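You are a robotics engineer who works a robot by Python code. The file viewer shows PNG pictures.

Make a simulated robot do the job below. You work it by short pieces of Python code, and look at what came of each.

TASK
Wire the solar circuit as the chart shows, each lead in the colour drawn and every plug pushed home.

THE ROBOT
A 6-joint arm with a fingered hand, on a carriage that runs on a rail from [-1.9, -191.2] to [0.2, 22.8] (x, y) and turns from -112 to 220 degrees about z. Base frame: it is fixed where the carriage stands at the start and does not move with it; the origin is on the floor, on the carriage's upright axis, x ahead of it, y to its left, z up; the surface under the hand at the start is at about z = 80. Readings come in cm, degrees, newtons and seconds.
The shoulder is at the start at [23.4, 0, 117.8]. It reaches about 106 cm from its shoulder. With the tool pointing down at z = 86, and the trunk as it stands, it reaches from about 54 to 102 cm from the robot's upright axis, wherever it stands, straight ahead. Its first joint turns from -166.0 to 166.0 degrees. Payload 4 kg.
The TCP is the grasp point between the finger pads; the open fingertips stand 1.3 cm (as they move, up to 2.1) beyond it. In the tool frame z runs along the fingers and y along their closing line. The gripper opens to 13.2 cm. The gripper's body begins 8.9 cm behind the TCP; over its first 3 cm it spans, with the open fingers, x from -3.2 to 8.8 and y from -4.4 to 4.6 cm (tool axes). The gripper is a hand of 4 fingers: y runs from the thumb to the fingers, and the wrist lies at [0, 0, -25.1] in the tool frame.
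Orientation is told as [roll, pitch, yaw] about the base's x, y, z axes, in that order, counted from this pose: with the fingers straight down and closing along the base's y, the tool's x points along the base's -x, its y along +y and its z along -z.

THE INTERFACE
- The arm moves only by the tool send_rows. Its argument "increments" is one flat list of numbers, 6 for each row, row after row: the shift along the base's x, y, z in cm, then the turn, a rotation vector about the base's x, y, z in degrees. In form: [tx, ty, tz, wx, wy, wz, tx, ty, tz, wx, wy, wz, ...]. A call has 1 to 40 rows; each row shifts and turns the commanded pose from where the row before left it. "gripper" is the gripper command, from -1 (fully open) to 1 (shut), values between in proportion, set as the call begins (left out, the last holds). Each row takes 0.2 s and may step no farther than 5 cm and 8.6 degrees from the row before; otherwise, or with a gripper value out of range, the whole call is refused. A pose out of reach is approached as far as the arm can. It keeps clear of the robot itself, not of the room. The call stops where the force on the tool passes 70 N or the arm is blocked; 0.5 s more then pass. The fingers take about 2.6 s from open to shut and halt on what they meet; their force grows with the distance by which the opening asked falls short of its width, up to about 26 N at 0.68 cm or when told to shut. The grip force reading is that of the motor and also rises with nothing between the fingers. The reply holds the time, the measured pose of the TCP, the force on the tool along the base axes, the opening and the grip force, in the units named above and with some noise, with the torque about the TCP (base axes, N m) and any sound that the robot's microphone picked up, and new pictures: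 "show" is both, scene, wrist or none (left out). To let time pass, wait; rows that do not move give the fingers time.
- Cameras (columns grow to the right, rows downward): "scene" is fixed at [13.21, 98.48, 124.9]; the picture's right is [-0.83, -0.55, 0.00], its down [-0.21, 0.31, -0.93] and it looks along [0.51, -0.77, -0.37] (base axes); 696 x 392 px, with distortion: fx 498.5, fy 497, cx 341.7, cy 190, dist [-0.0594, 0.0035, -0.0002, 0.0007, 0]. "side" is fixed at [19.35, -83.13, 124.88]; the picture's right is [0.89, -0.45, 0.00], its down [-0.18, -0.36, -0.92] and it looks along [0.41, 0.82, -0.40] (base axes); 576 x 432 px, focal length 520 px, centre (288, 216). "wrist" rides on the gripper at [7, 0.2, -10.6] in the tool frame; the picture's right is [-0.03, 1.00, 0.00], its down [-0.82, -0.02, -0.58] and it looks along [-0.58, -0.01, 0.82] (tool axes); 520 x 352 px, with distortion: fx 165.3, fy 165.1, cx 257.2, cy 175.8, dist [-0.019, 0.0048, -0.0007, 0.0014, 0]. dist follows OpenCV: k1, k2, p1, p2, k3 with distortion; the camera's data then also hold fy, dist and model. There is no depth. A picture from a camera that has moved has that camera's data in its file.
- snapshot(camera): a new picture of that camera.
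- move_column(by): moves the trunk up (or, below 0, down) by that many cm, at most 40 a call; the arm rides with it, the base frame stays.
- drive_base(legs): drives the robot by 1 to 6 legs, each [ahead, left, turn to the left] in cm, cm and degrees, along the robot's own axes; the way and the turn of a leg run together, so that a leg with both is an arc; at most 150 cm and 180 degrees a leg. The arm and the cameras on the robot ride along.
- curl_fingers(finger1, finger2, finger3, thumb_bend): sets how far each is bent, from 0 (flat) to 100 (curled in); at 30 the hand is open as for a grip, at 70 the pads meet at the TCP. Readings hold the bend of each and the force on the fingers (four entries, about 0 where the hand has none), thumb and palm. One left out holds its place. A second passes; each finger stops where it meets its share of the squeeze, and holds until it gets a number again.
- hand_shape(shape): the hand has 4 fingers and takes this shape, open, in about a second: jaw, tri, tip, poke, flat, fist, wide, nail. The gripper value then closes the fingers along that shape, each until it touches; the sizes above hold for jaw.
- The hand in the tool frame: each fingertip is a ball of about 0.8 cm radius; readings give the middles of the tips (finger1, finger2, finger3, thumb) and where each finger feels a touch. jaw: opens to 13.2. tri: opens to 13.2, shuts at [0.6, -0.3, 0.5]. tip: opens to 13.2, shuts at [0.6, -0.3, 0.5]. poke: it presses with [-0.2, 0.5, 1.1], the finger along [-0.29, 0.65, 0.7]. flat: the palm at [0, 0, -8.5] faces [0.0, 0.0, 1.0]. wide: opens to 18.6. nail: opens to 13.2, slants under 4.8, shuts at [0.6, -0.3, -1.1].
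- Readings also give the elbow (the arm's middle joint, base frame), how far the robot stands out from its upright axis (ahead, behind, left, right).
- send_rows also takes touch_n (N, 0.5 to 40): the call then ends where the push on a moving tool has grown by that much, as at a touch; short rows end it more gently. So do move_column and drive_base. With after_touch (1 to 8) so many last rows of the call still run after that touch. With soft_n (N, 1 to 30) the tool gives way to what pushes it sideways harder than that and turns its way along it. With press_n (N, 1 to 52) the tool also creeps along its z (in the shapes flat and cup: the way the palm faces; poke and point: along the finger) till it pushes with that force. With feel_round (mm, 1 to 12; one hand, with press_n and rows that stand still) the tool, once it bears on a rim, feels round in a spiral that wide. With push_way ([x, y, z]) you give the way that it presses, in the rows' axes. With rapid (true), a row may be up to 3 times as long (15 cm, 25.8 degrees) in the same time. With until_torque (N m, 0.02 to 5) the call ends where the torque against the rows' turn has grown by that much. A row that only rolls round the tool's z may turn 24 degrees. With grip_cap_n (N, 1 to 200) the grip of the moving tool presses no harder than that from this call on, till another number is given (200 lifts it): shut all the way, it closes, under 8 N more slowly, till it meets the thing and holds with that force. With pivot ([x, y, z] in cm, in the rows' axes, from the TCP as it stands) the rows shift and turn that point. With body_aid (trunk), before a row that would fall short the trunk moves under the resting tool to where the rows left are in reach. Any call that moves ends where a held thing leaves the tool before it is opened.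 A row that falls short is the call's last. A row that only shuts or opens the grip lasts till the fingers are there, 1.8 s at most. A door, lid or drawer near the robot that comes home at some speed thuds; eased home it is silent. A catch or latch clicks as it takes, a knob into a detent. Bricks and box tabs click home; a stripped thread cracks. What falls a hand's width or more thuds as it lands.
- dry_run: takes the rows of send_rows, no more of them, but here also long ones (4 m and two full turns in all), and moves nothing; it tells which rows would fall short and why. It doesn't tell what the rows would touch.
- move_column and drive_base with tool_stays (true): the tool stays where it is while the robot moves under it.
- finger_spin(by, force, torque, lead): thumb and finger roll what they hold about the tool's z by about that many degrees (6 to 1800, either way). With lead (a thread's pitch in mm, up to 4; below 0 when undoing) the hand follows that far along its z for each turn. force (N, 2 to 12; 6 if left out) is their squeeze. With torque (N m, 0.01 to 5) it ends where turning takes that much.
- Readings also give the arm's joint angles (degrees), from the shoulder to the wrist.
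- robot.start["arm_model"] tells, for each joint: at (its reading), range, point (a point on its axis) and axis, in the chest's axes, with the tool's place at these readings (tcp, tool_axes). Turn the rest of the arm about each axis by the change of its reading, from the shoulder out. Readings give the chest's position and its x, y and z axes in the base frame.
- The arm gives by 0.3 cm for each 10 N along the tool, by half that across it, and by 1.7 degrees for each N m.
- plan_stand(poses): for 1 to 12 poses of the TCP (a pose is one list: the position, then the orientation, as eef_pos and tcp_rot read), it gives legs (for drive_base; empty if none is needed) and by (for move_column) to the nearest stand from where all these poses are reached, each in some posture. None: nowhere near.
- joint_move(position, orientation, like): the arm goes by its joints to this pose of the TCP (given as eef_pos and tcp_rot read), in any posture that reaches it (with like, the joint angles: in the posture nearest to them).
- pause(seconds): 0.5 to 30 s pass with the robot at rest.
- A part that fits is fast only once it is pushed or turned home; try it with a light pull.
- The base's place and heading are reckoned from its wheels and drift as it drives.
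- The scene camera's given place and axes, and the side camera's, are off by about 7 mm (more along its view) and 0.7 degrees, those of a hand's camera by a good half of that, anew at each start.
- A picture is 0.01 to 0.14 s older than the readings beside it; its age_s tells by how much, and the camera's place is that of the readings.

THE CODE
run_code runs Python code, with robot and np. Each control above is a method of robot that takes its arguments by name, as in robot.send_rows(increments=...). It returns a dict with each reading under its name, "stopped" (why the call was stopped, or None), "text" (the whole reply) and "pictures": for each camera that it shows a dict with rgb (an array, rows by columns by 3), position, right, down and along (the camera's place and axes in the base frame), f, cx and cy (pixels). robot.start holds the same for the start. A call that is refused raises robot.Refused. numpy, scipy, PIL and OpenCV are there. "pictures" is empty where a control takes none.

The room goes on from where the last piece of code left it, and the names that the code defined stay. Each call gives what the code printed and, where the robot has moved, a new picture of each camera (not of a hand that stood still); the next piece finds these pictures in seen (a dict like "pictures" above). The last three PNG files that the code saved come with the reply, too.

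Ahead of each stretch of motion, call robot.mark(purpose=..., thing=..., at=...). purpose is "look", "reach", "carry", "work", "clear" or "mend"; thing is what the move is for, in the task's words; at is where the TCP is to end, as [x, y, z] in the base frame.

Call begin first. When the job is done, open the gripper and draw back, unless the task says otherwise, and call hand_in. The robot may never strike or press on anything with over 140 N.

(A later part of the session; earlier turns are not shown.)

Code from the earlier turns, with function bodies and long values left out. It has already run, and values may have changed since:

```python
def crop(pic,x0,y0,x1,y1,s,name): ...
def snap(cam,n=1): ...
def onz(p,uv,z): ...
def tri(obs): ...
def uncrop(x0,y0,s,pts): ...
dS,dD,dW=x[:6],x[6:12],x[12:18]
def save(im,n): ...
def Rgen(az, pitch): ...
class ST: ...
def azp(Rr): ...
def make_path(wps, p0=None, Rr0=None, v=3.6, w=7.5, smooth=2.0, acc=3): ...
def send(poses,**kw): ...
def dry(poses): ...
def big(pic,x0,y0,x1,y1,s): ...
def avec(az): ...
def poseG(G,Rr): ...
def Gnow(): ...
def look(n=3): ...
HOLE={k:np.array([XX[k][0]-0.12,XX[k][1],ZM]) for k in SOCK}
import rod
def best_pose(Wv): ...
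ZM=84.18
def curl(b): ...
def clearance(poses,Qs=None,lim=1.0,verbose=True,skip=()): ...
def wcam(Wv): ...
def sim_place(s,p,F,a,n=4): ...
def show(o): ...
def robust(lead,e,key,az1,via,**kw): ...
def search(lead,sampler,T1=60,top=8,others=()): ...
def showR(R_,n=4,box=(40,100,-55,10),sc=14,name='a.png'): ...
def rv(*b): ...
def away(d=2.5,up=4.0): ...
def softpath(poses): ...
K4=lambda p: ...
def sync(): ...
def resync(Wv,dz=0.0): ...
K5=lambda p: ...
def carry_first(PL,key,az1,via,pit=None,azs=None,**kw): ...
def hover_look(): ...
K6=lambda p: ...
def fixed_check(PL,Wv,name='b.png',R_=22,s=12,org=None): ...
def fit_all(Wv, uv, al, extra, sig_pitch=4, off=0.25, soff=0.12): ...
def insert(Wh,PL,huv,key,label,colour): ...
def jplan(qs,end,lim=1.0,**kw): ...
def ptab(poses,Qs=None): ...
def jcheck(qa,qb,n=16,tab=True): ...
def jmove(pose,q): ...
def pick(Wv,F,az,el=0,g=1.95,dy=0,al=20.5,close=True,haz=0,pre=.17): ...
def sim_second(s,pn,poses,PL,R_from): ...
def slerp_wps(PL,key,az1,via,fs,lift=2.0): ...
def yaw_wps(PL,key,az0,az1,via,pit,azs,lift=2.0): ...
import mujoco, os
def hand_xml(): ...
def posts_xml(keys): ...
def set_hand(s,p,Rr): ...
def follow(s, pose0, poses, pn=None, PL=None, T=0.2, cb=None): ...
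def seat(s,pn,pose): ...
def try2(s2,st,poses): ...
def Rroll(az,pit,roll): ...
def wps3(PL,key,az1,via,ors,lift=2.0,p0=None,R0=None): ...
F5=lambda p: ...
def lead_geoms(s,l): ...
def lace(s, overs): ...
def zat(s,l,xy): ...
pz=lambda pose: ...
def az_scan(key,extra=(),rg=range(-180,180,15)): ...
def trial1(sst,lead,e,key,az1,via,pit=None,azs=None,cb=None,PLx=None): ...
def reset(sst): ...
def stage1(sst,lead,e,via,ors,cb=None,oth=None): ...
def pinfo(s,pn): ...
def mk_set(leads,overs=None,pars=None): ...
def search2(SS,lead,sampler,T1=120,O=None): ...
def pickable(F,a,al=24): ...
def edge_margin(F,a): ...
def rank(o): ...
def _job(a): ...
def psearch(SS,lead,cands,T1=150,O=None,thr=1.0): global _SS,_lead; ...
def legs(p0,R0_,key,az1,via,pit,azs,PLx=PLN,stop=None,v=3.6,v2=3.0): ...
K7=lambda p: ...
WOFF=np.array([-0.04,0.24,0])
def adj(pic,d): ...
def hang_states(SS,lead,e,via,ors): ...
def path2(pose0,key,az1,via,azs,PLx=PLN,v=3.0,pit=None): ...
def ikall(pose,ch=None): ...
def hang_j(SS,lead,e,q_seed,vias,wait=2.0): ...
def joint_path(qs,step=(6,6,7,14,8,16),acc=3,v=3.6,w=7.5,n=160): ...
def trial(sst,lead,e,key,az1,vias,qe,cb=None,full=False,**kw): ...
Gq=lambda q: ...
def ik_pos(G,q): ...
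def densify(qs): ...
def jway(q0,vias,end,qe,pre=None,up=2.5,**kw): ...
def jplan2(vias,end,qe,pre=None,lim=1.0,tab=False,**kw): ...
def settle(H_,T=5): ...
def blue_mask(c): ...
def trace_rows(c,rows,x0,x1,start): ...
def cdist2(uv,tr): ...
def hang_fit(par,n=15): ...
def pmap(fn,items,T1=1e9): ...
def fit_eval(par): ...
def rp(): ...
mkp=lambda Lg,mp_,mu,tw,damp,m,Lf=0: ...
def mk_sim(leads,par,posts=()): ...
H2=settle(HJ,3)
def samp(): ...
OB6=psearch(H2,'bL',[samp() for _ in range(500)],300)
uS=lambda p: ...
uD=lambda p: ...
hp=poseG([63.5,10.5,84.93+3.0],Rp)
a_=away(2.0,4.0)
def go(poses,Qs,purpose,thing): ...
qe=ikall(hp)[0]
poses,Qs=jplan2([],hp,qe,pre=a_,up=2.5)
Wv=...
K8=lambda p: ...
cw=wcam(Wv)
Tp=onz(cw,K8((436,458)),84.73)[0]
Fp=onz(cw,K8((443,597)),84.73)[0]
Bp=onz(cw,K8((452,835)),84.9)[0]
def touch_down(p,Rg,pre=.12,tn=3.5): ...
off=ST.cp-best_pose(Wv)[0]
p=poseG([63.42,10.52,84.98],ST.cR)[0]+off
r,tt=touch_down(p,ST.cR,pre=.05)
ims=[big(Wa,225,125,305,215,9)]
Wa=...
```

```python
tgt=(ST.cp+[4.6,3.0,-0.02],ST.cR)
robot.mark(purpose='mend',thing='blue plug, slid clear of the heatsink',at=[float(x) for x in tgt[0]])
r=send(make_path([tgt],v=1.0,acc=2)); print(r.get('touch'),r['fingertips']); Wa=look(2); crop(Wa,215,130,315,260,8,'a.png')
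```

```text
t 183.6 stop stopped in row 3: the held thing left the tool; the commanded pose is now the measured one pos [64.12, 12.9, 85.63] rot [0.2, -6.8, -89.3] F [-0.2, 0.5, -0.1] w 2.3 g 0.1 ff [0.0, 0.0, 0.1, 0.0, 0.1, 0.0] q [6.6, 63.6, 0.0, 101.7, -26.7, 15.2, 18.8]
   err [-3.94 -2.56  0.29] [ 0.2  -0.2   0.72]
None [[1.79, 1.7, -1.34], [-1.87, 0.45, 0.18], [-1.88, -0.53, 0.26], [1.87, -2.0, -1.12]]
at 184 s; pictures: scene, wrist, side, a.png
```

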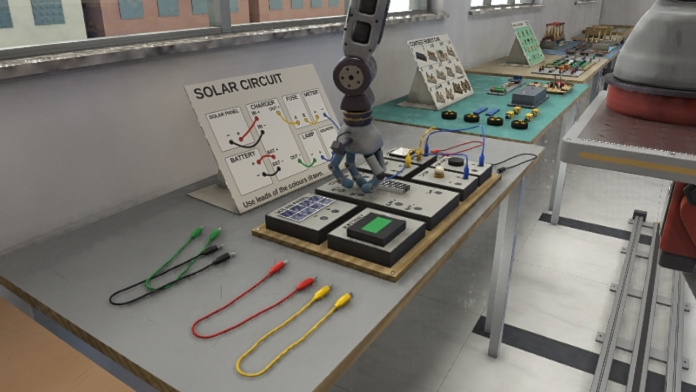

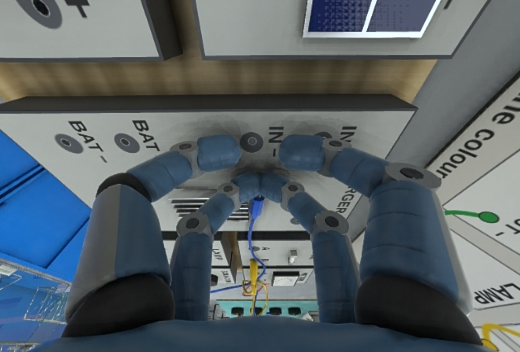

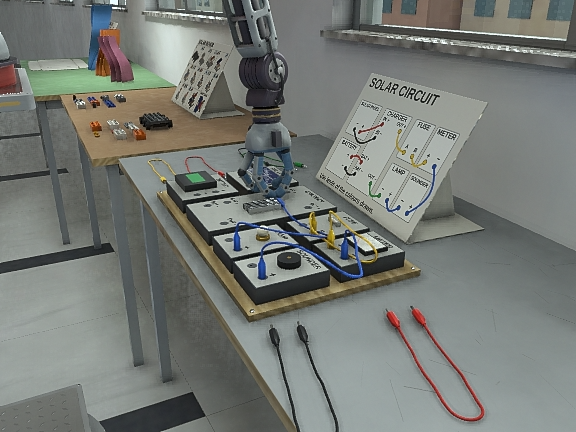

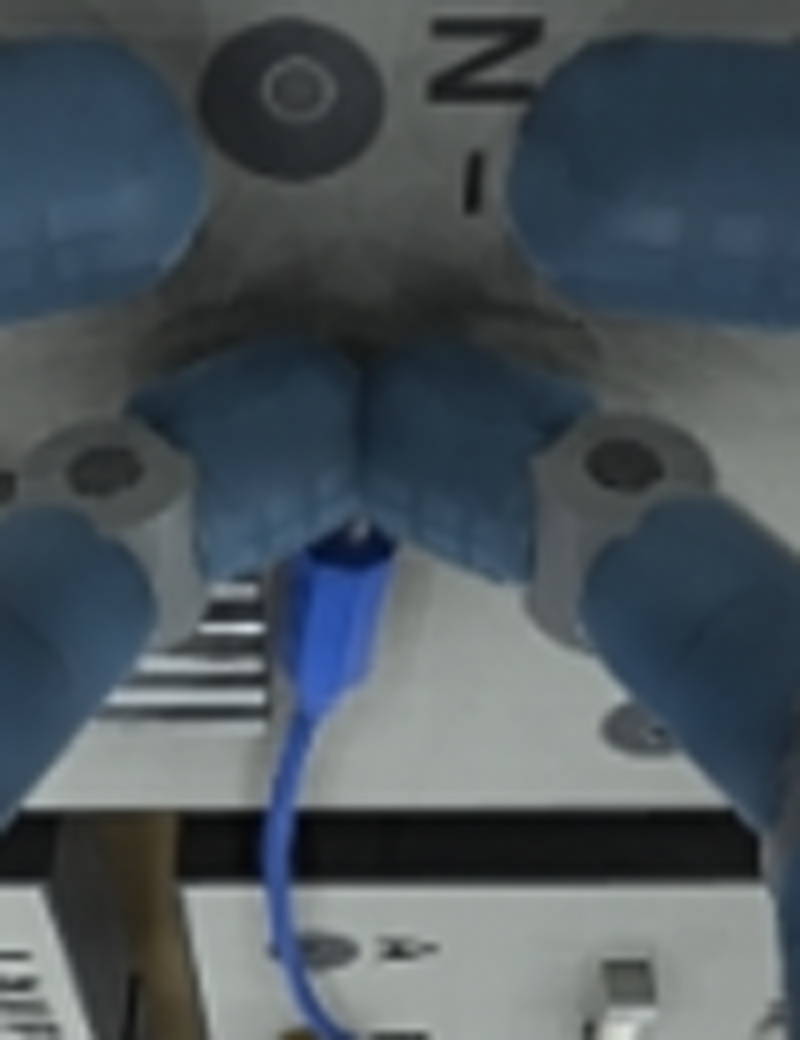

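```python
cw=wcam(Wa); K9=lambda p: uncrop(215,130,8,p)
Fp=onz(cw,K9((352,548)),84.78)[0]; Bp=onz(cw,K9((312,718)),84.95)[0]; print(Fp,Bp,np.degrees(np.arctan2(*(Fp-Bp)[1::-1])),'sink edge',onz(cw,K9((265,630)),85.25)[0],onz(cw,K9((268,712)),85.25)[0],Gnow(),azp(ST.cR))
```

```text
[63.85  8.79 84.78] [63.31  5.61 84.95] 80.30069999410371 sink edge [62.84  7.9  85.25] [62.78  6.22 85.25] [64.14 11.05 85.35] (np.float64(90.72368088849444), np.float64(96.80008150536214))
at 184 s; pictures: none, as the robot has not moved
```

```python
resync(Wa,0); ST.cR=Rgen(90,97)
p=poseG([63.68,7.7,86.5],ST.cR)[0]
robot.mark(purpose='mend',thing='blue plug lying against the heatsink',at=[float(x) for x in p-[0,0,.6]])
ps=make_path([(ST.cp+[0,-.3,1.3],ST.cR),(p+[0,0,.3],ST.cR),(p,ST.cR)],v=1.2,acc=2,smooth=.6); r=send(ps)
Wb=look(2)
ps=[(p-[0,0,.15*k],ST.cR) for k in range(1,8)]; r=send(ps,touch_n=2.5); print(Gnow(),r.get('touch'),r['fingertips'])
Wa=look(2); save(np.hstack([big(w,225,135,305,235,8) for w in (Wb,Wa)]),'a.png')
```

```text
t 185.3 stop None pos [63.51, 9.69, 86.69] rot [0.2, -6.8, -89.3] F [-1.5, 0.1, -0.1] w 2.3 g 0.1 ff [0.0, 0.1, 0.0, 0.0, 0.1, 0.0] q [10.2, 62.0, 0.0, 102.6, -26.0, 15.3, 14.4]
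   err [-0.17  0.14 -0.09] [ 0.2  -0.2   0.72]
t 186.8 stop stopped in row 5: the force on the tool changed by as much as was asked; the commanded pose now lies on the row's line, as far along as the tool got pos [63.61, 9.58, 86.32] rot [0.2, -6.9, -89.4] F [-0.3, -0.3, 1.3] w 2.3 g 0.1 ff [0.0, 0.0, 0.1, 0.1, 0.1, 0.1] q [10.2, 62.6, 0.0, 102.2, -26.4, 15.3, 14.8]
   err [-0.07  0.03  0.59] [ 0.1  -0.2   0.62]
[63.63  7.73 86.04] None [[1.79, 1.7, -1.34], [-1.87, 0.45, 0.18], [-1.88, -0.53, 0.26], [1.87, -2.0, -1.12]]
at 187 s; pictures: scene, wrist, side, a.png
```

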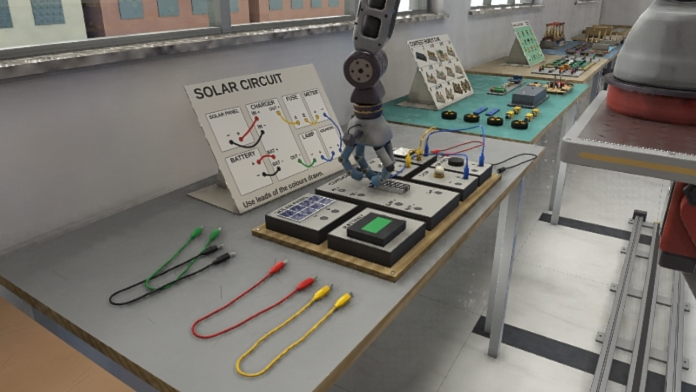

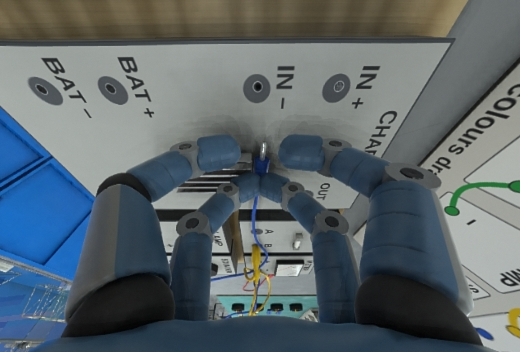

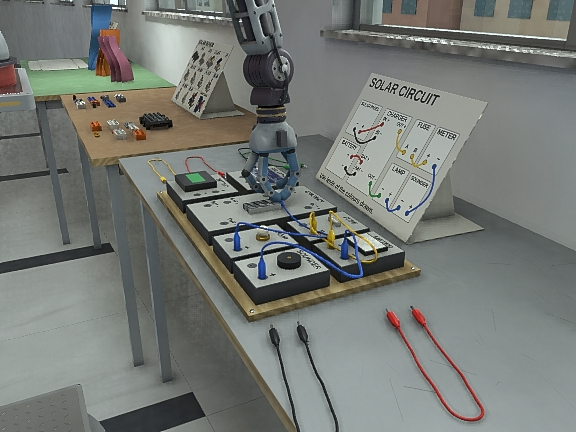

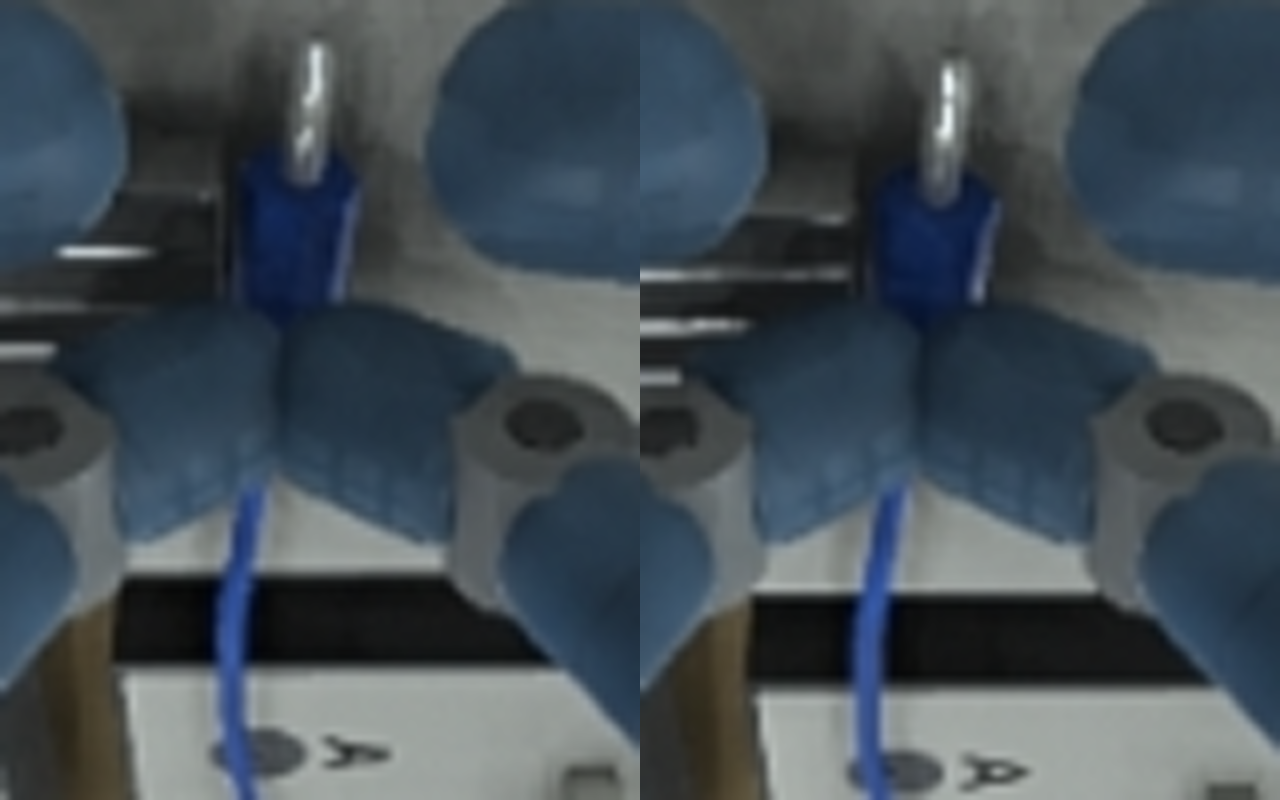

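```python
resync(Wa,0); ST.cR=Rgen(90,97)
ps=[(ST.cp-[0,0,.11*k],ST.cR) for k in (1,2,2,2)]; r=send(ps); print(Gnow(),r.get('mean force'),r.get('touch'),r['fingertips'])
ff=r['finger forces']
if ff[1]>0.6 and ff[2]>0.6 and r['mean force'][2]<7:
    tgt=(ST.cp+[5.2,2.8,0],ST.cR); robot.mark(purpose='mend',thing='blue plug, slid clear of the heatsink',at=[float(x) for x in tgt[0]])
    r=send(make_path([tgt],v=0.8,acc=2)); print(Gnow(),r.get('touch'),r['fingertips'])
Wa=look(2); crop(Wa,205,120,315,270,7,'a.png')
```

```text
t 188.0 stop None pos [63.61, 9.49, 86.24] rot [0.2, -7.0, -89.4] F [-0.5, 0.0, 7.6] w 2.3 g 4.3 ff [0.0, 0.1, 7.8, 0.0, 0.0, 0.0] q [10.1, 62.7, 0.0, 102.1, -27.0, 15.3, 15.4]
   err [-0.04 -0.13  0.11] [ 0.   -0.2   0.62]
[63.63  7.64 85.96] [-1.11, 0.22, 7.05] [None, None, [-1.51, -0.38, 0.88], None] [[1.79, 1.7, -1.34], [-1.74, 0.28, 0.11], [-1.88, -0.53, 0.26], [1.87, -2.0, -1.12]]
at 188 s; pictures: scene, wrist, side, a.png
```

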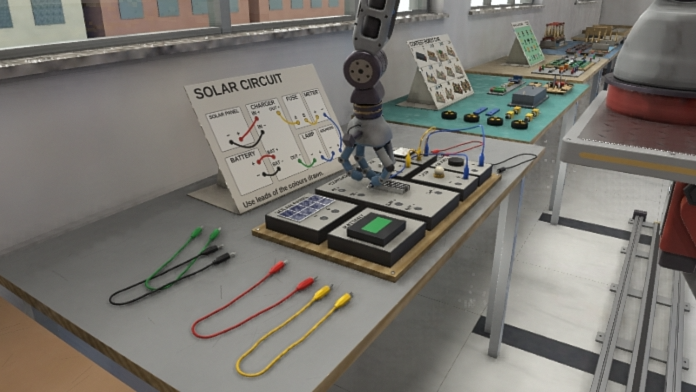

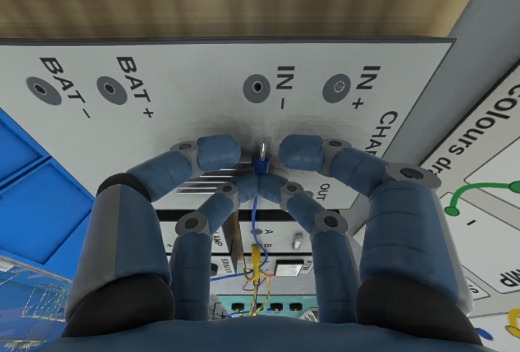

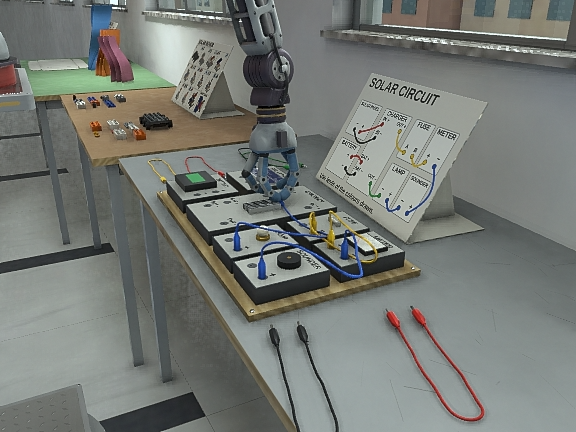

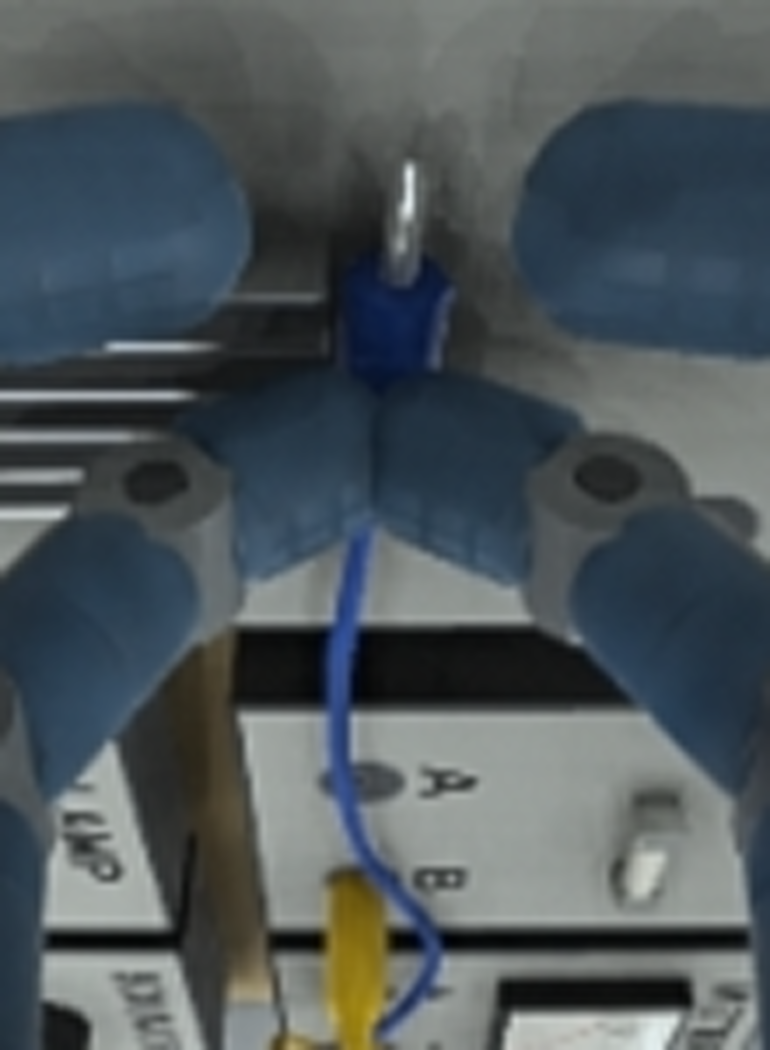

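```python
tgt=(ST.cp+[5.2,2.8,0],ST.cR); robot.mark(purpose='mend',thing='blue plug, slid clear of the heatsink',at=[float(x) for x in tgt[0]])
r=send(make_path([tgt],v=0.8,acc=2),press_n=4.0); print(Gnow(),r.get('touch'),r['fingertips'])
Wa=look(2); crop(Wa,205,120,315,270,7,'a.png')
```

```text
t 190.2 stop None pos [68.98, 12.29, 85.39] rot [0.2, -6.8, -89.5] F [0.4, -0.5, 0.8] w 2.3 g 0.0 ff [0.0, 0.0, 0.0, 0.0, 0.1, 0.0] q [6.6, 66.3, 0.0, 92.1, -18.7, 21.6, 10.3]
   err [ 0.13 -0.13 -0.74] [ 0.2  -0.2   0.52]
[69.   10.44 85.11] None [[1.79, 1.7, -1.34], [-1.81, 0.42, 0.28], [-1.81, -0.48, 0.31], [1.87, -2.0, -1.12]]
at 190 s; pictures: scene, wrist, side, a.png
```

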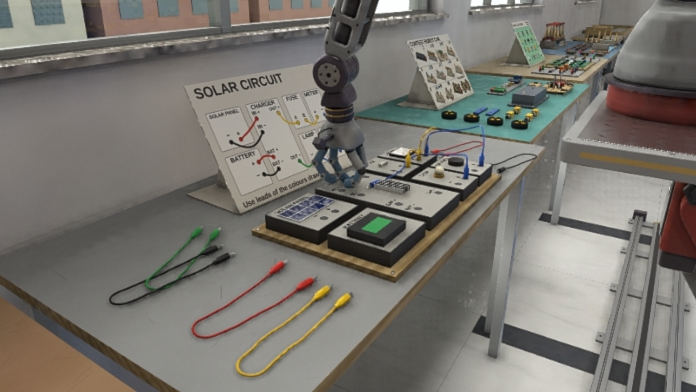

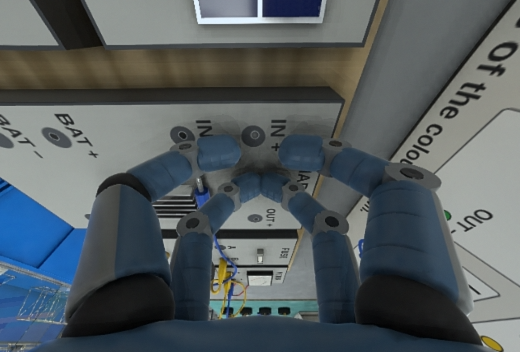

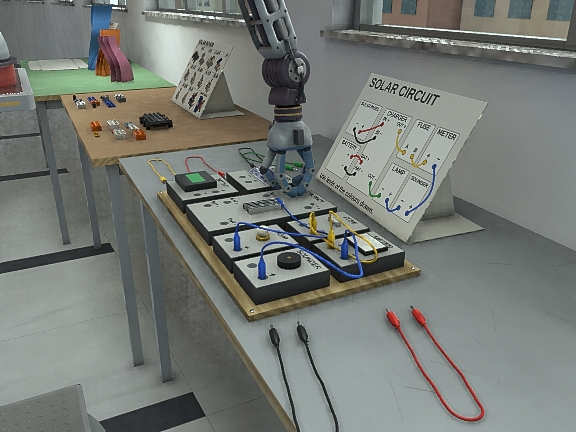

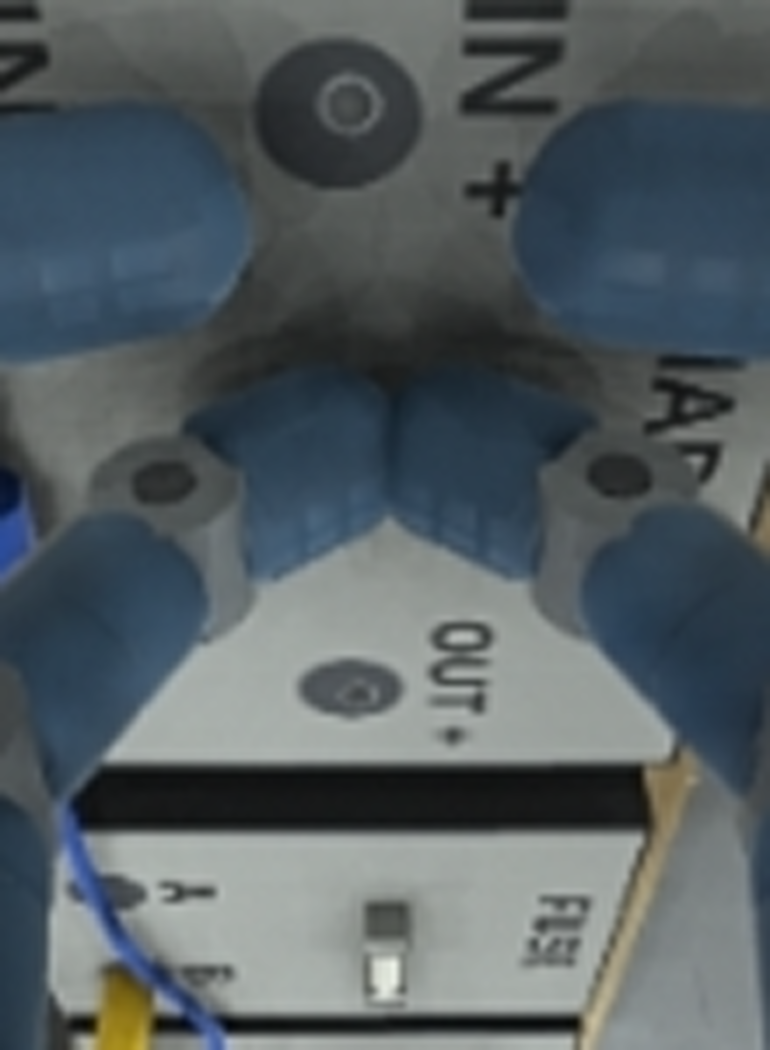

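```python
Wa=look(3); crop(Wa,150,150,290,320,7,'a.png'); S_=adj(snap('scene',4),dS); D_=adj(snap('side',4),dD); crop(S_,340,115,500,205,8,'s.png'); crop(D_,220,185,390,290,8,'d.png')
```

```text
at 190 s; pictures: a.png, s.png, d.png
```

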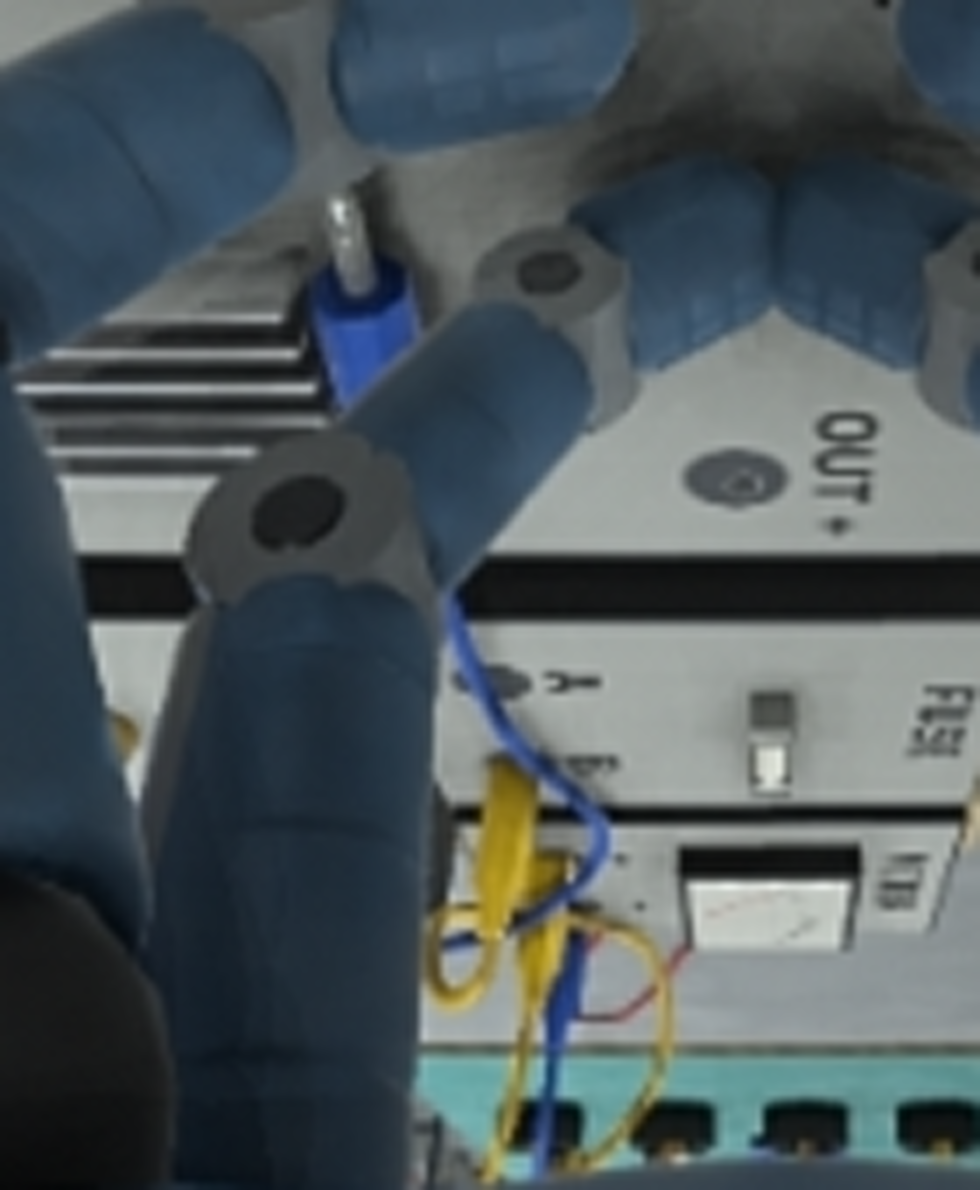

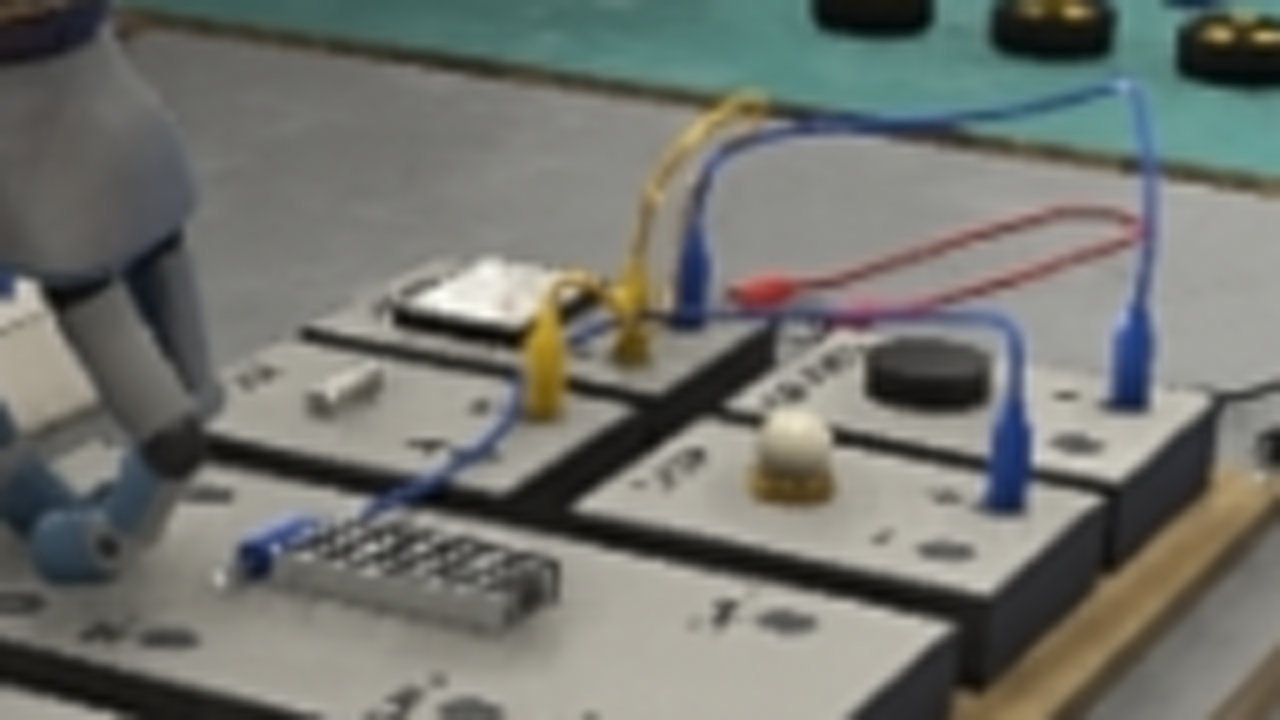

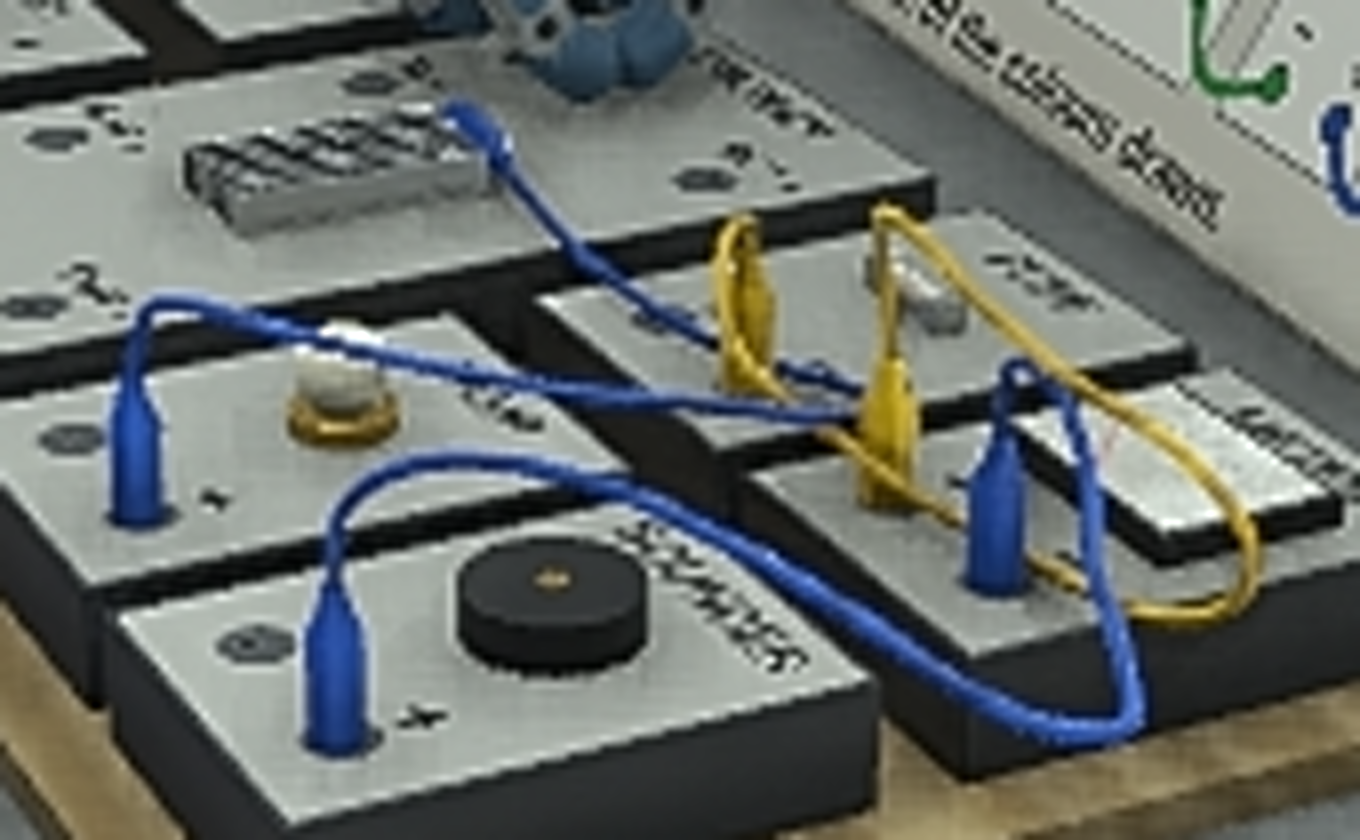

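```python
cw=wcam(Wa); KA=lambda p: uncrop(150,150,7,p)
print('F',onz(cw,KA((362,283)),84.78)[0],'T',onz(cw,KA((340,195)),84.78)[0],[onz(cw,KA(p),84.45)[0].round(1) for p in ((450,600),(485,690),(540,765))])
print('apex',tri([(cw,KA((603,840))),(D_,uncrop(220,185,8,(880,400)))]))
def guide(s,lead,curve,T=1.5,k=3.0,lift=0):
    # pull the cable's nodes onto an observed curve (from plug 0 to plug 1)
    Q=rod.resample(np.array(curve,float),s.n)[0]; M=(Q[1:]+Q[:-1])/200; bs=[s.m.body(f'{lead}c{i}').id for i in range(s.n)]; X0=s.d.xipos[bs].copy(); N=int(T/s.dt)
    for it in range(N):
        f=min(1,it/(.7*N)); tg=X0+(M-X0)*f; tg[:,2]+=lift/100*np.sin(np.pi*f)
        s.d.xfrc_applied[bs,:3]=k*(tg-s.d.xipos[bs]); mujoco.mj_step(s.m,s.d)
    s.d.xfrc_applied[:]=0
CV=[(47.85,-7.35,87.6),(48.8,-7.8,89.2),(52,-9,88.7),(57,-10.3,87.5),(62,-11.3,86.3),(65.2,-10.3,85.3),(64.6,-7,84.6),(63.3,-3.5,84.4),(63,1,84.4),(63.45,6,84.7)]
c=OB6[2][1]; SF=[]
for h in H2:
    trial(h,'bL',**c); s=h[0]; s.hold('bL1'); F_,a_=s.plug('bL1'); sim_place(s,'bL1',np.array([63.5,9.3,84.7]),avec(90),n=5)
    guide(s,'bL',CV,lift=4,k=1.5); s.hold('bL1',False); s.wait(1.); SF.append((s,s.state())); print(pinfo(s,'bL1'),s.curve('bL')[[6,8,10,12]].round(1).tolist())
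```

```text
F [63.84  9.61 84.78] T [63.95 11.07 84.78] [array([63.2,  1.1, 84.4]), array([63.2, -2.4, 84.4]), array([63.7, -6.2, 84.4])]
apex (array([ 64.71, -10.15,  84.68]), [array([0.07, 0.05]), array([-0.07,  0.04])])
bL1 [63.6  9.  84.6] az 85 el 0 [[59.2, -10.3, 88.8], [63.2, -12.0, 86.0], [63.6, -7.6, 84.3], [62.9, -2.4, 84.4]]
bL1 [63.7  9.4 84.6] az 83 el -0 [[59.1, -10.0, 88.9], [63.1, -11.5, 86.1], [63.5, -7.2, 84.3], [62.7, -2.0, 84.4]]
bL1 [63.7  9.3 84.6] az 84 el -0 [[59.3, -10.1, 88.9], [63.3, -11.6, 86.1], [63.5, -7.2, 84.3], [62.8, -2.0, 84.4]]
bL1 [64.1 41.4 80.5] az -73 el -0 [[62.4, 58.0, 80.2], [58.8, 61.3, 80.2], [58.1, 56.9, 80.2], [60.6, 52.2, 80.2]]
bL1 [63.6  9.3 84.7] az 88 el 0 [[59.1, -10.1, 88.9], [63.0, -11.7, 86.1], [63.5, -7.4, 84.3], [63.1, -2.1, 84.4]]
bL1 [63.7  9.3 84.6] az 83 el -0 [[59.3, -10.0, 88.9], [63.3, -11.5, 86.1], [63.5, -7.2, 84.3], [62.7, -2.0, 84.4]]
at 190 s; pictures: none, as the robot has not moved
```

```python
SF=[x for i,x in enumerate(SF) if i!=3]
def fork(sst,pts,up=True):
    s=reset(sst); P=[poseG([x,y,84.95],Rgen(a,p)) for x,y,a,p in pts]; p0=(P[0][0]+[0,0,3],P[0][1])
    poses=make_path([P[0]],*p0,v=1.2)+make_path(P[1:],*P[0],v=1.2,w=5,smooth=.8,acc=2); follow(s,p0,poses); s.wait(.3); a=pinfo(s,'bL1')
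    follow(s,poses[-1],[(poses[-1][0]+[0,0,k],poses[-1][1]) for k in (1,2,3,6)]); set_hand(s,[0,0,200],np.eye(3)); s.wait(.5); F,a_=s.plug('bL1')
    return a,pinfo(s,'bL1'),pickable(F,a_)[2],poses
for pts in ([(64,4.6,90,60),(67,4.8,90,60),(70.5,7,90,50)],[(64,4.6,90,60),(66.5,4.9,90,60),(70,8.2,90,50)],[(64,4.6,90,60),(71,5.2,90,50)],[(64,4.6,90,60),(66.3,5.0,90,55),(67.8,7,90,45),(70.5,8.3,90,35)]):
    print(pts)
    for sst in SF: o=fork(sst,pts); print('    ',o[:3])
    clearance(o[3],lim=.3,skip=('box3',))
```

```text
[(64, 4.6, 90, 60), (67, 4.8, 90, 60), (70.5, 7, 90, 50)]
     ('bL1 [68.4 12.  84.6] az 105 el 0', 'bL1 [69.4 11.9 84.6] az 61 el 0', (0.46, 'box9'))
     ('bL1 [71.4  8.5 84.6] az 53 el -0', 'bL1 [70.   8.8 84.6] az 56 el 0', (0.61, 'box9'))
     ('bL1 [63.7  9.6 84.7] az 83 el 0', 'bL1 [63.7  9.6 84.6] az 82 el 0', (-0.95, 'box9'))
     ('bL1 [63.7  9.4 84.6] az 88 el 0', 'bL1 [63.7  9.4 84.7] az 87 el 0', (-0.95, 'box9'))
     ('bL1 [71.3  9.4 84.6] az 61 el -0', 'bL1 [70.6  9.3 84.6] az 54 el 0', (0.77, 'box9'))
close: [(('dist', 'box9'), (0.26, 5))]
[(64, 4.6, 90, 60), (66.5, 4.9, 90, 60), (70, 8.2, 90, 50)]
     ('bL1 [70.3 10.7 84.6] az 70 el 0', 'bL1 [70.5 10.5 84.6] az 56 el 0', (0.76, 'box9'))
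     ('bL1 [70.1  8.6 84.6] az 54 el -0', 'bL1 [69.   9.  84.6] az 60 el -0', (0.31, 'box9'))
     ('bL1 [63.7  9.6 84.6] az 83 el 0', 'bL1 [63.8  9.6 84.6] az 81 el 0', (-0.95, 'box9'))
     ('bL1 [63.7  9.4 84.6] az 88 el -0', 'bL1 [63.8  9.4 84.6] az 86 el 0', (-0.95, 'box9'))
     ('bL1 [70.7  9.5 84.6] az 57 el -0', 'bL1 [69.8  9.5 84.6] az 56 el 0', (0.53, 'box9'))
close: [(('dist', 'box9'), (0.23, 5)), (('tip', 'box9'), (0.28, 5))]
[(64, 4.6, 90, 60), (71, 5.2, 90, 50)]
     ('bL1 [65.  10.  84.6] az 77 el 0', 'bL1 [65.  10.  84.6] az 75 el 0', (-0.95, 'box9'))
     ('bL1 [72.1  7.9 84.6] az 56 el -0', 'bL1 [70.8  8.  84.6] az 53 el 0', (0.83, 'box9'))
     ('bL1 [63.8  9.5 84.6] az 83 el 0', 'bL1 [63.9  9.6 84.6] az 81 el 0', (-0.95, 'box9'))
     ('bL1 [63.7  9.4 84.7] az 88 el 0', 'bL1 [63.7  9.4 84.6] az 88 el 0', (-0.95, 'box9'))
     ('bL1 [70.6 10.7 84.6] az 84 el 0', 'bL1 [70.6 10.6 84.6] az 54 el 0', (0.75, 'box9'))
close: [(('dist', 'box9'), (0.25, 5))]
[(64, 4.6, 90, 60), (66.3, 5.0, 90, 55), (67.8, 7, 90, 45), (70.5, 8.3, 90, 35)]
     ('bL1 [70.9 10.6 84.6] az 65 el 0', 'bL1 [70.9 10.5 84.6] az 55 el 0', (0.92, 'box9'))
     ('bL1 [70.4  8.3 84.6] az 53 el -0', 'bL1 [69.2  8.8 84.6] az 59 el 0', (0.37, 'box9'))
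     ('bL1 [63.8  9.6 84.7] az 84 el 0', 'bL1 [63.8  9.7 84.6] az 82 el 0', (-0.95, 'box9'))
     ('bL1 [64.3  9.5 84.6] az 84 el 0', 'bL1 [64.3  9.5 84.7] az 84 el 0', (-0.95, 'box9'))
     ('bL1 [71.   9.4 84.6] az 57 el 0', 'bL1 [70.   9.5 84.6] az 56 el 0', (0.62, 'box9'))
close: [(('dist', 'box9'), (0.12, 6)), (('tip', 'box9'), (0.25, 5))]
at 190 s; pictures: none, as the robot has not moved
```

```python
def fork(sst,pts,z=84.95):
    s=reset(sst); P=[poseG([x,y,z],Rgen(a,p)) for x,y,a,p in pts]; p0=(P[0][0]+[0,0,3],P[0][1])
    poses=make_path([P[0]],*p0,v=1.2)+make_path(P[1:],*P[0],v=1.0,w=5,smooth=.5,acc=2); follow(s,p0,poses); s.wait(.3); a=pinfo(s,'bL1')
    F,a_=s.plug('bL1'); G=np.array(pts[-1][:2]); a+=' g %.1f'%((F[:2]-G)@a_[:2])
    follow(s,poses[-1],[(poses[-1][0]+[0,0,k],poses[-1][1]) for k in (1,2,3,6)]); set_hand(s,[0,0,200],np.eye(3)); s.wait(.5); F,a_=s.plug('bL1')
    return a,pinfo(s,'bL1'),pickable(F,a_)[2],poses
for pts in ([(63.9,10.4,90,97),(66.4,10.3,90,95),(67.6,8.2,85,90),(70,8,75,80)],[(63.9,10.4,90,97),(66.2,10.3,90,95),(66.8,8.2,90,90),(70.5,8.5,80,80)],[(63.9,10.4,90,97),(66.4,10.3,85,95),(66.6,7.8,75,90),(70.5,8,70,80)],[(63.9,10.4,90,97),(66.3,10.3,90,95),(66.8,8.0,90,90)]):
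    print(pts)
    for sst in SF: o=fork(sst,pts); print('    ',o[:3])
    clearance(o[3],lim=.3,skip=('box3',))
```

```text
[(63.9, 10.4, 90, 97), (66.4, 10.3, 90, 95), (67.6, 8.2, 85, 90), (70, 8, 75, 80)]
     ('bL1 [66.7  6.8 84.6] az 38 el -0 g -3.3', 'bL1 [66.7  7.1 84.6] az 43 el 0', (-0.79, 'box9'))
     ('bL1 [68.4  6.7 84.6] az 62 el -0 g -1.9', 'bL1 [67.4  7.1 84.6] az 70 el 0', (-0.67, 'plug fB'))
     ('bL1 [64.   8.7 84.6] az 75 el 0 g -1.0', 'bL1 [64.   8.8 84.6] az 80 el 0', (-0.95, 'box9'))
     ('bL1 [65.4  7.9 84.6] az 48 el -0 g -3.1', 'bL1 [65.3  8.  84.6] az 51 el 0', (-0.95, 'box9'))
     ('bL1 [68.2  6.7 84.6] az 57 el -0 g -2.1', 'bL1 [67.9  7.  84.6] az 67 el 0', (-0.4, 'plug fB'))
close: [(('dist', 'box9'), (0.05, 5)), (('tip', 'box9'), (0.18, 5))]
[(63.9, 10.4, 90, 97), (66.2, 10.3, 90, 95), (66.8, 8.2, 90, 90), (70.5, 8.5, 80, 80)]
     ('bL1 [66.   7.4 84.6] az 59 el 0 g -3.3', 'bL1 [65.5  7.7 84.6] az 78 el 0', (-0.89, 'box9'))
     ('bL1 [68.   6.6 84.6] az 67 el 0 g -2.7', 'bL1 [67.4  6.9 84.6] az 71 el 0', (-0.91, 'plug fB'))
     ('bL1 [64.5  7.9 84.7] az 60 el -0 g -3.5', 'bL1 [64.2  8.2 84.6] az 68 el -0', (-0.95, 'box9'))
     ('bL1 [65.6  7.  84.6] az 40 el -0 g -4.8', 'bL1 [65.2  7.4 84.6] az 46 el 0', (-0.95, 'box9'))
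     ('bL1 [67.6  6.8 84.6] az 62 el 0 g -2.9', 'bL1 [67.1  7.3 84.6] az 71 el 0', (-0.48, 'plug fB'))
close: [(('dist', 'box9'), (0.04, 6)), (('tip', 'box9'), (0.18, 5))]
[(63.9, 10.4, 90, 97), (66.4, 10.3, 85, 95), (66.6, 7.8, 75, 90), (70.5, 8, 70, 80)]
     ('bL1 [65.9  7.4 84.6] az 73 el -0 g -1.9', 'bL1 [65.8  7.6 84.6] az 76 el 0', (-0.84, 'box9'))
     ('bL1 [68.5  6.5 84.6] az 63 el -0 g -2.3', 'bL1 [67.7  6.8 84.6] az 69 el -0', (-0.91, 'plug fB'))
     ('bL1 [64.9  7.5 84.6] az 50 el -0 g -4.0', 'bL1 [64.6  7.8 84.6] az 57 el 0', (-0.95, 'box9'))
     ('bL1 [65.5  6.9 84.6] az 37 el -0 g -4.6', 'bL1 [65.5  7.  84.7] az 40 el -0', (-0.95, 'box9'))
     ('bL1 [68.   6.5 84.6] az 56 el -0 g -2.6', 'bL1 [67.5  7.2 84.6] az 69 el -0', (-0.41, 'plug fB'))
close: [(('dist', 'box9'), (0.07, 4)), (('tip', 'box9'), (0.2, 4))]
[(63.9, 10.4, 90, 97), (66.3, 10.3, 90, 95), (66.8, 8.0, 90, 90)]
     ('bL1 [65.4  6.9 84.6] az 57 el 0 g -1.7', 'bL1 [65.   7.4 84.6] az 79 el 0', (-0.95, 'box9'))
     ('bL1 [66.2  7.5 84.6] az 75 el -0 g -0.7', 'bL1 [65.8  7.7 84.6] az 78 el -0', (-0.86, 'box9'))
     ('bL1 [65.2  6.8 84.7] az 43 el 0 g -2.0', 'bL1 [64.7  7.5 84.7] az 53 el 0', (-0.95, 'box9'))
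     ('bL1 [65.1  6.8 84.6] az 42 el -0 g -2.0', 'bL1 [64.8  7.3 84.6] az 48 el -0', (-0.95, 'box9'))
     ('bL1 [66.   7.2 84.6] az 72 el 0 g -1.0', 'bL1 [65.5  7.6 84.6] az 78 el 0', (-0.85, 'box9'))
close: [(('dist', 'box9'), (0.05, 6)), (('tip', 'box9'), (0.18, 5))]
at 190 s; pictures: none, as the robot has not moved
```

```python
def hand_mu(s,mu):
    for g in range(s.m.ngeom):
        if s.m.geom_bodyid[g]==s.m.body('hand').id: s.m.geom_friction[g,0]=mu
for mu in (1.2,0.7):
  for s,st in SF: hand_mu(s,mu)
  for pts in ([(64,4.7,90,70),(66.5,4.9,90,70),(70,8.2,90,60)],[(64,4.7,90,70),(66.3,5.0,90,70),(68,7.2,90,60),(70,10,90,50)],[(64,4.7,90,70),(66.5,5.0,90,70),(67.5,7.2,90,60),(69.5,9.5,90,50)]):
    print(mu,pts)
    for sst in SF: o=fork(sst,pts,z=84.88); print('    ',o[:3])
    clearance(o[3],lim=.3,skip=('box3',))
```

```text
1.2 [(64, 4.7, 90, 70), (66.5, 4.9, 90, 70), (70, 8.2, 90, 60)]
     ('bL1 [65.2  9.3 84.6] az 78 el -0 g 0.1', 'bL1 [65.5  9.3 84.6] az 77 el -0', (-0.95, 'box9'))
     ('bL1 [64.5  9.7 84.6] az 78 el 0 g 0.4', 'bL1 [64.2  9.9 84.6] az 79 el 0', (-0.95, 'box9'))
     ('bL1 [63.9  9.6 84.6] az 82 el 0 g 0.5', 'bL1 [63.9  9.7 84.6] az 80 el 0', (-0.95, 'box9'))
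     ('bL1 [63.9  9.5 84.7] az 86 el 0 g 0.8', 'bL1 [63.9  9.5 84.6] az 85 el 0', (-0.95, 'box9'))
     ('bL1 [63.7  9.6 84.6] az 82 el 0 g 0.5', 'bL1 [63.7  9.7 84.6] az 81 el 0', (-0.95, 'box9'))
close: [(('dist', 'box9'), (0.1, 6)), (('tip', 'box9'), (0.21, 5))]
1.2 [(64, 4.7, 90, 70), (66.3, 5.0, 90, 70), (68, 7.2, 90, 60), (70, 10, 90, 50)]
     ('bL1 [65.4  9.5 84.6] az 70 el 0 g -2.1', 'bL1 [64.9  9.6 84.7] az 75 el 0', (-0.95, 'box9'))
     ('bL1 [64.3 10.1 84.6] az 77 el -0 g -1.1', 'bL1 [63.7 10.3 84.6] az 82 el -0', (-0.95, 'box9'))
     ('bL1 [63.7  9.6 84.6] az 83 el -0 g -1.2', 'bL1 [63.7  9.7 84.6] az 82 el 0', (-0.95, 'box9'))
     ('bL1 [64.1  9.7 84.6] az 82 el 0 g -1.1', 'bL1 [64.1  9.7 84.6] az 81 el 0', (-0.95, 'box9'))
     ('bL1 [64.3  9.9 84.6] az 78 el 0 g -1.3', 'bL1 [63.9 10.  84.6] az 79 el 0', (-0.95, 'box9'))
close: [(('dist', 'box9'), (0.04, 6)), (('tip', 'box9'), (0.19, 5))]
1.2 [(64, 4.7, 90, 70), (66.5, 5.0, 90, 70), (67.5, 7.2, 90, 60), (69.5, 9.5, 90, 50)]
     ('bL1 [64.9  9.7 84.6] az 74 el 0 g -1.1', 'bL1 [65.   9.7 84.6] az 76 el -0', (-0.95, 'box9'))
     ('bL1 [63.9 10.1 84.6] az 79 el -0 g -0.5', 'bL1 [63.7 10.2 84.6] az 82 el 0', (-0.95, 'box9'))
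     ('bL1 [63.9  9.6 84.6] az 81 el 0 g -0.7', 'bL1 [63.9  9.7 84.6] az 81 el -0', (-0.95, 'box9'))
     ('bL1 [64.5  9.6 84.6] az 84 el 0 g -0.4', 'bL1 [64.5  9.6 84.6] az 84 el 0', (-0.95, 'box9'))
     ('bL1 [64.4 10.  84.6] az 77 el -0 g -0.7', 'bL1 [64.  10.  84.6] az 78 el -0', (-0.95, 'box9'))
close: [(('dist', 'box9'), (0.07, 6)), (('tip', 'box9'), (0.19, 5))]
0.7 [(64, 4.7, 90, 70), (66.5, 4.9, 90, 70), (70, 8.2, 90, 60)]
     ('bL1 [65.7  9.8 84.7] az 74 el 0 g 0.4', 'bL1 [66.   9.7 84.6] az 73 el -0', (-0.95, 'box9'))
     ('bL1 [70.1  8.6 84.6] az 55 el 0 g 0.4', 'bL1 [69.   9.  84.6] az 60 el 0', (0.32, 'box9'))
     ('bL1 [63.9  9.6 84.6] az 81 el 0 g 0.5', 'bL1 [63.9  9.7 84.6] az 81 el 0', (-0.95, 'box9'))
     ('bL1 [63.8  9.7 84.6] az 86 el -0 g 1.0', 'bL1 [63.8  9.7 84.6] az 85 el 0', (-0.95, 'box9'))
     ('bL1 [70.6  9.3 84.6] az 56 el 0 g 1.3', 'bL1 [69.8  9.5 84.6] az 56 el 0', (0.54, 'box9'))
close: [(('dist', 'box9'), (0.1, 6)), (('tip', 'box9'), (0.21, 5))]
0.7 [(64, 4.7, 90, 70), (66.3, 5.0, 90, 70), (68, 7.2, 90, 60), (70, 10, 90, 50)]
     ('bL1 [65.  10.  84.6] az 76 el 0 g -1.2', 'bL1 [64.9 10.  84.7] az 76 el 0', (-0.95, 'box9'))
     ('bL1 [68.9  8.9 84.7] az 59 el 0 g -1.5', 'bL1 [67.9  9.3 84.6] az 64 el -0', (-0.09, 'box9'))
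     ('bL1 [64.6  9.5 84.7] az 80 el 0 g -1.4', 'bL1 [64.8  9.5 84.6] az 79 el 0', (-0.95, 'box9'))
     ('bL1 [63.8  9.9 84.6] az 88 el 0 g -0.3', 'bL1 [63.8  9.9 84.6] az 86 el 0', (-0.95, 'box9'))
     ('bL1 [69.4  9.3 84.6] az 55 el -0 g -0.9', 'bL1 [68.5  9.6 84.6] az 61 el 0', (0.06, 'box9'))
close: [(('dist', 'box9'), (0.04, 6)), (('tip', 'box9'), (0.19, 5))]
0.7 [(64, 4.7, 90, 70), (66.5, 5.0, 90, 70), (67.5, 7.2, 90, 60), (69.5, 9.5, 90, 50)]
     ('bL1 [64.5 10.  84.7] az 79 el 0 g -0.5', 'bL1 [64.5 10.  84.6] az 78 el 0', (-0.95, 'box9'))
     ('bL1 [68.9  8.8 84.6] az 58 el -0 g -0.9', 'bL1 [67.8  9.2 84.6] az 65 el -0', (-0.16, 'box9'))
     ('bL1 [63.7  9.6 84.6] az 82 el -0 g -0.7', 'bL1 [63.7  9.6 84.6] az 83 el -0', (-0.95, 'box9'))
     ('bL1 [63.8  9.9 84.6] az 92 el 0 g 0.7', 'bL1 [63.8  9.9 84.6] az 92 el 0', (-0.95, 'box9'))
     ('bL1 [69.1  9.2 84.6] az 56 el 0 g -0.5', 'bL1 [68.3  9.5 84.6] az 62 el 0', (-0.03, 'box9'))
close: [(('dist', 'box9'), (0.07, 6)), (('tip', 'box9'), (0.19, 5))]
at 190 s; pictures: none, as the robot has not moved
```

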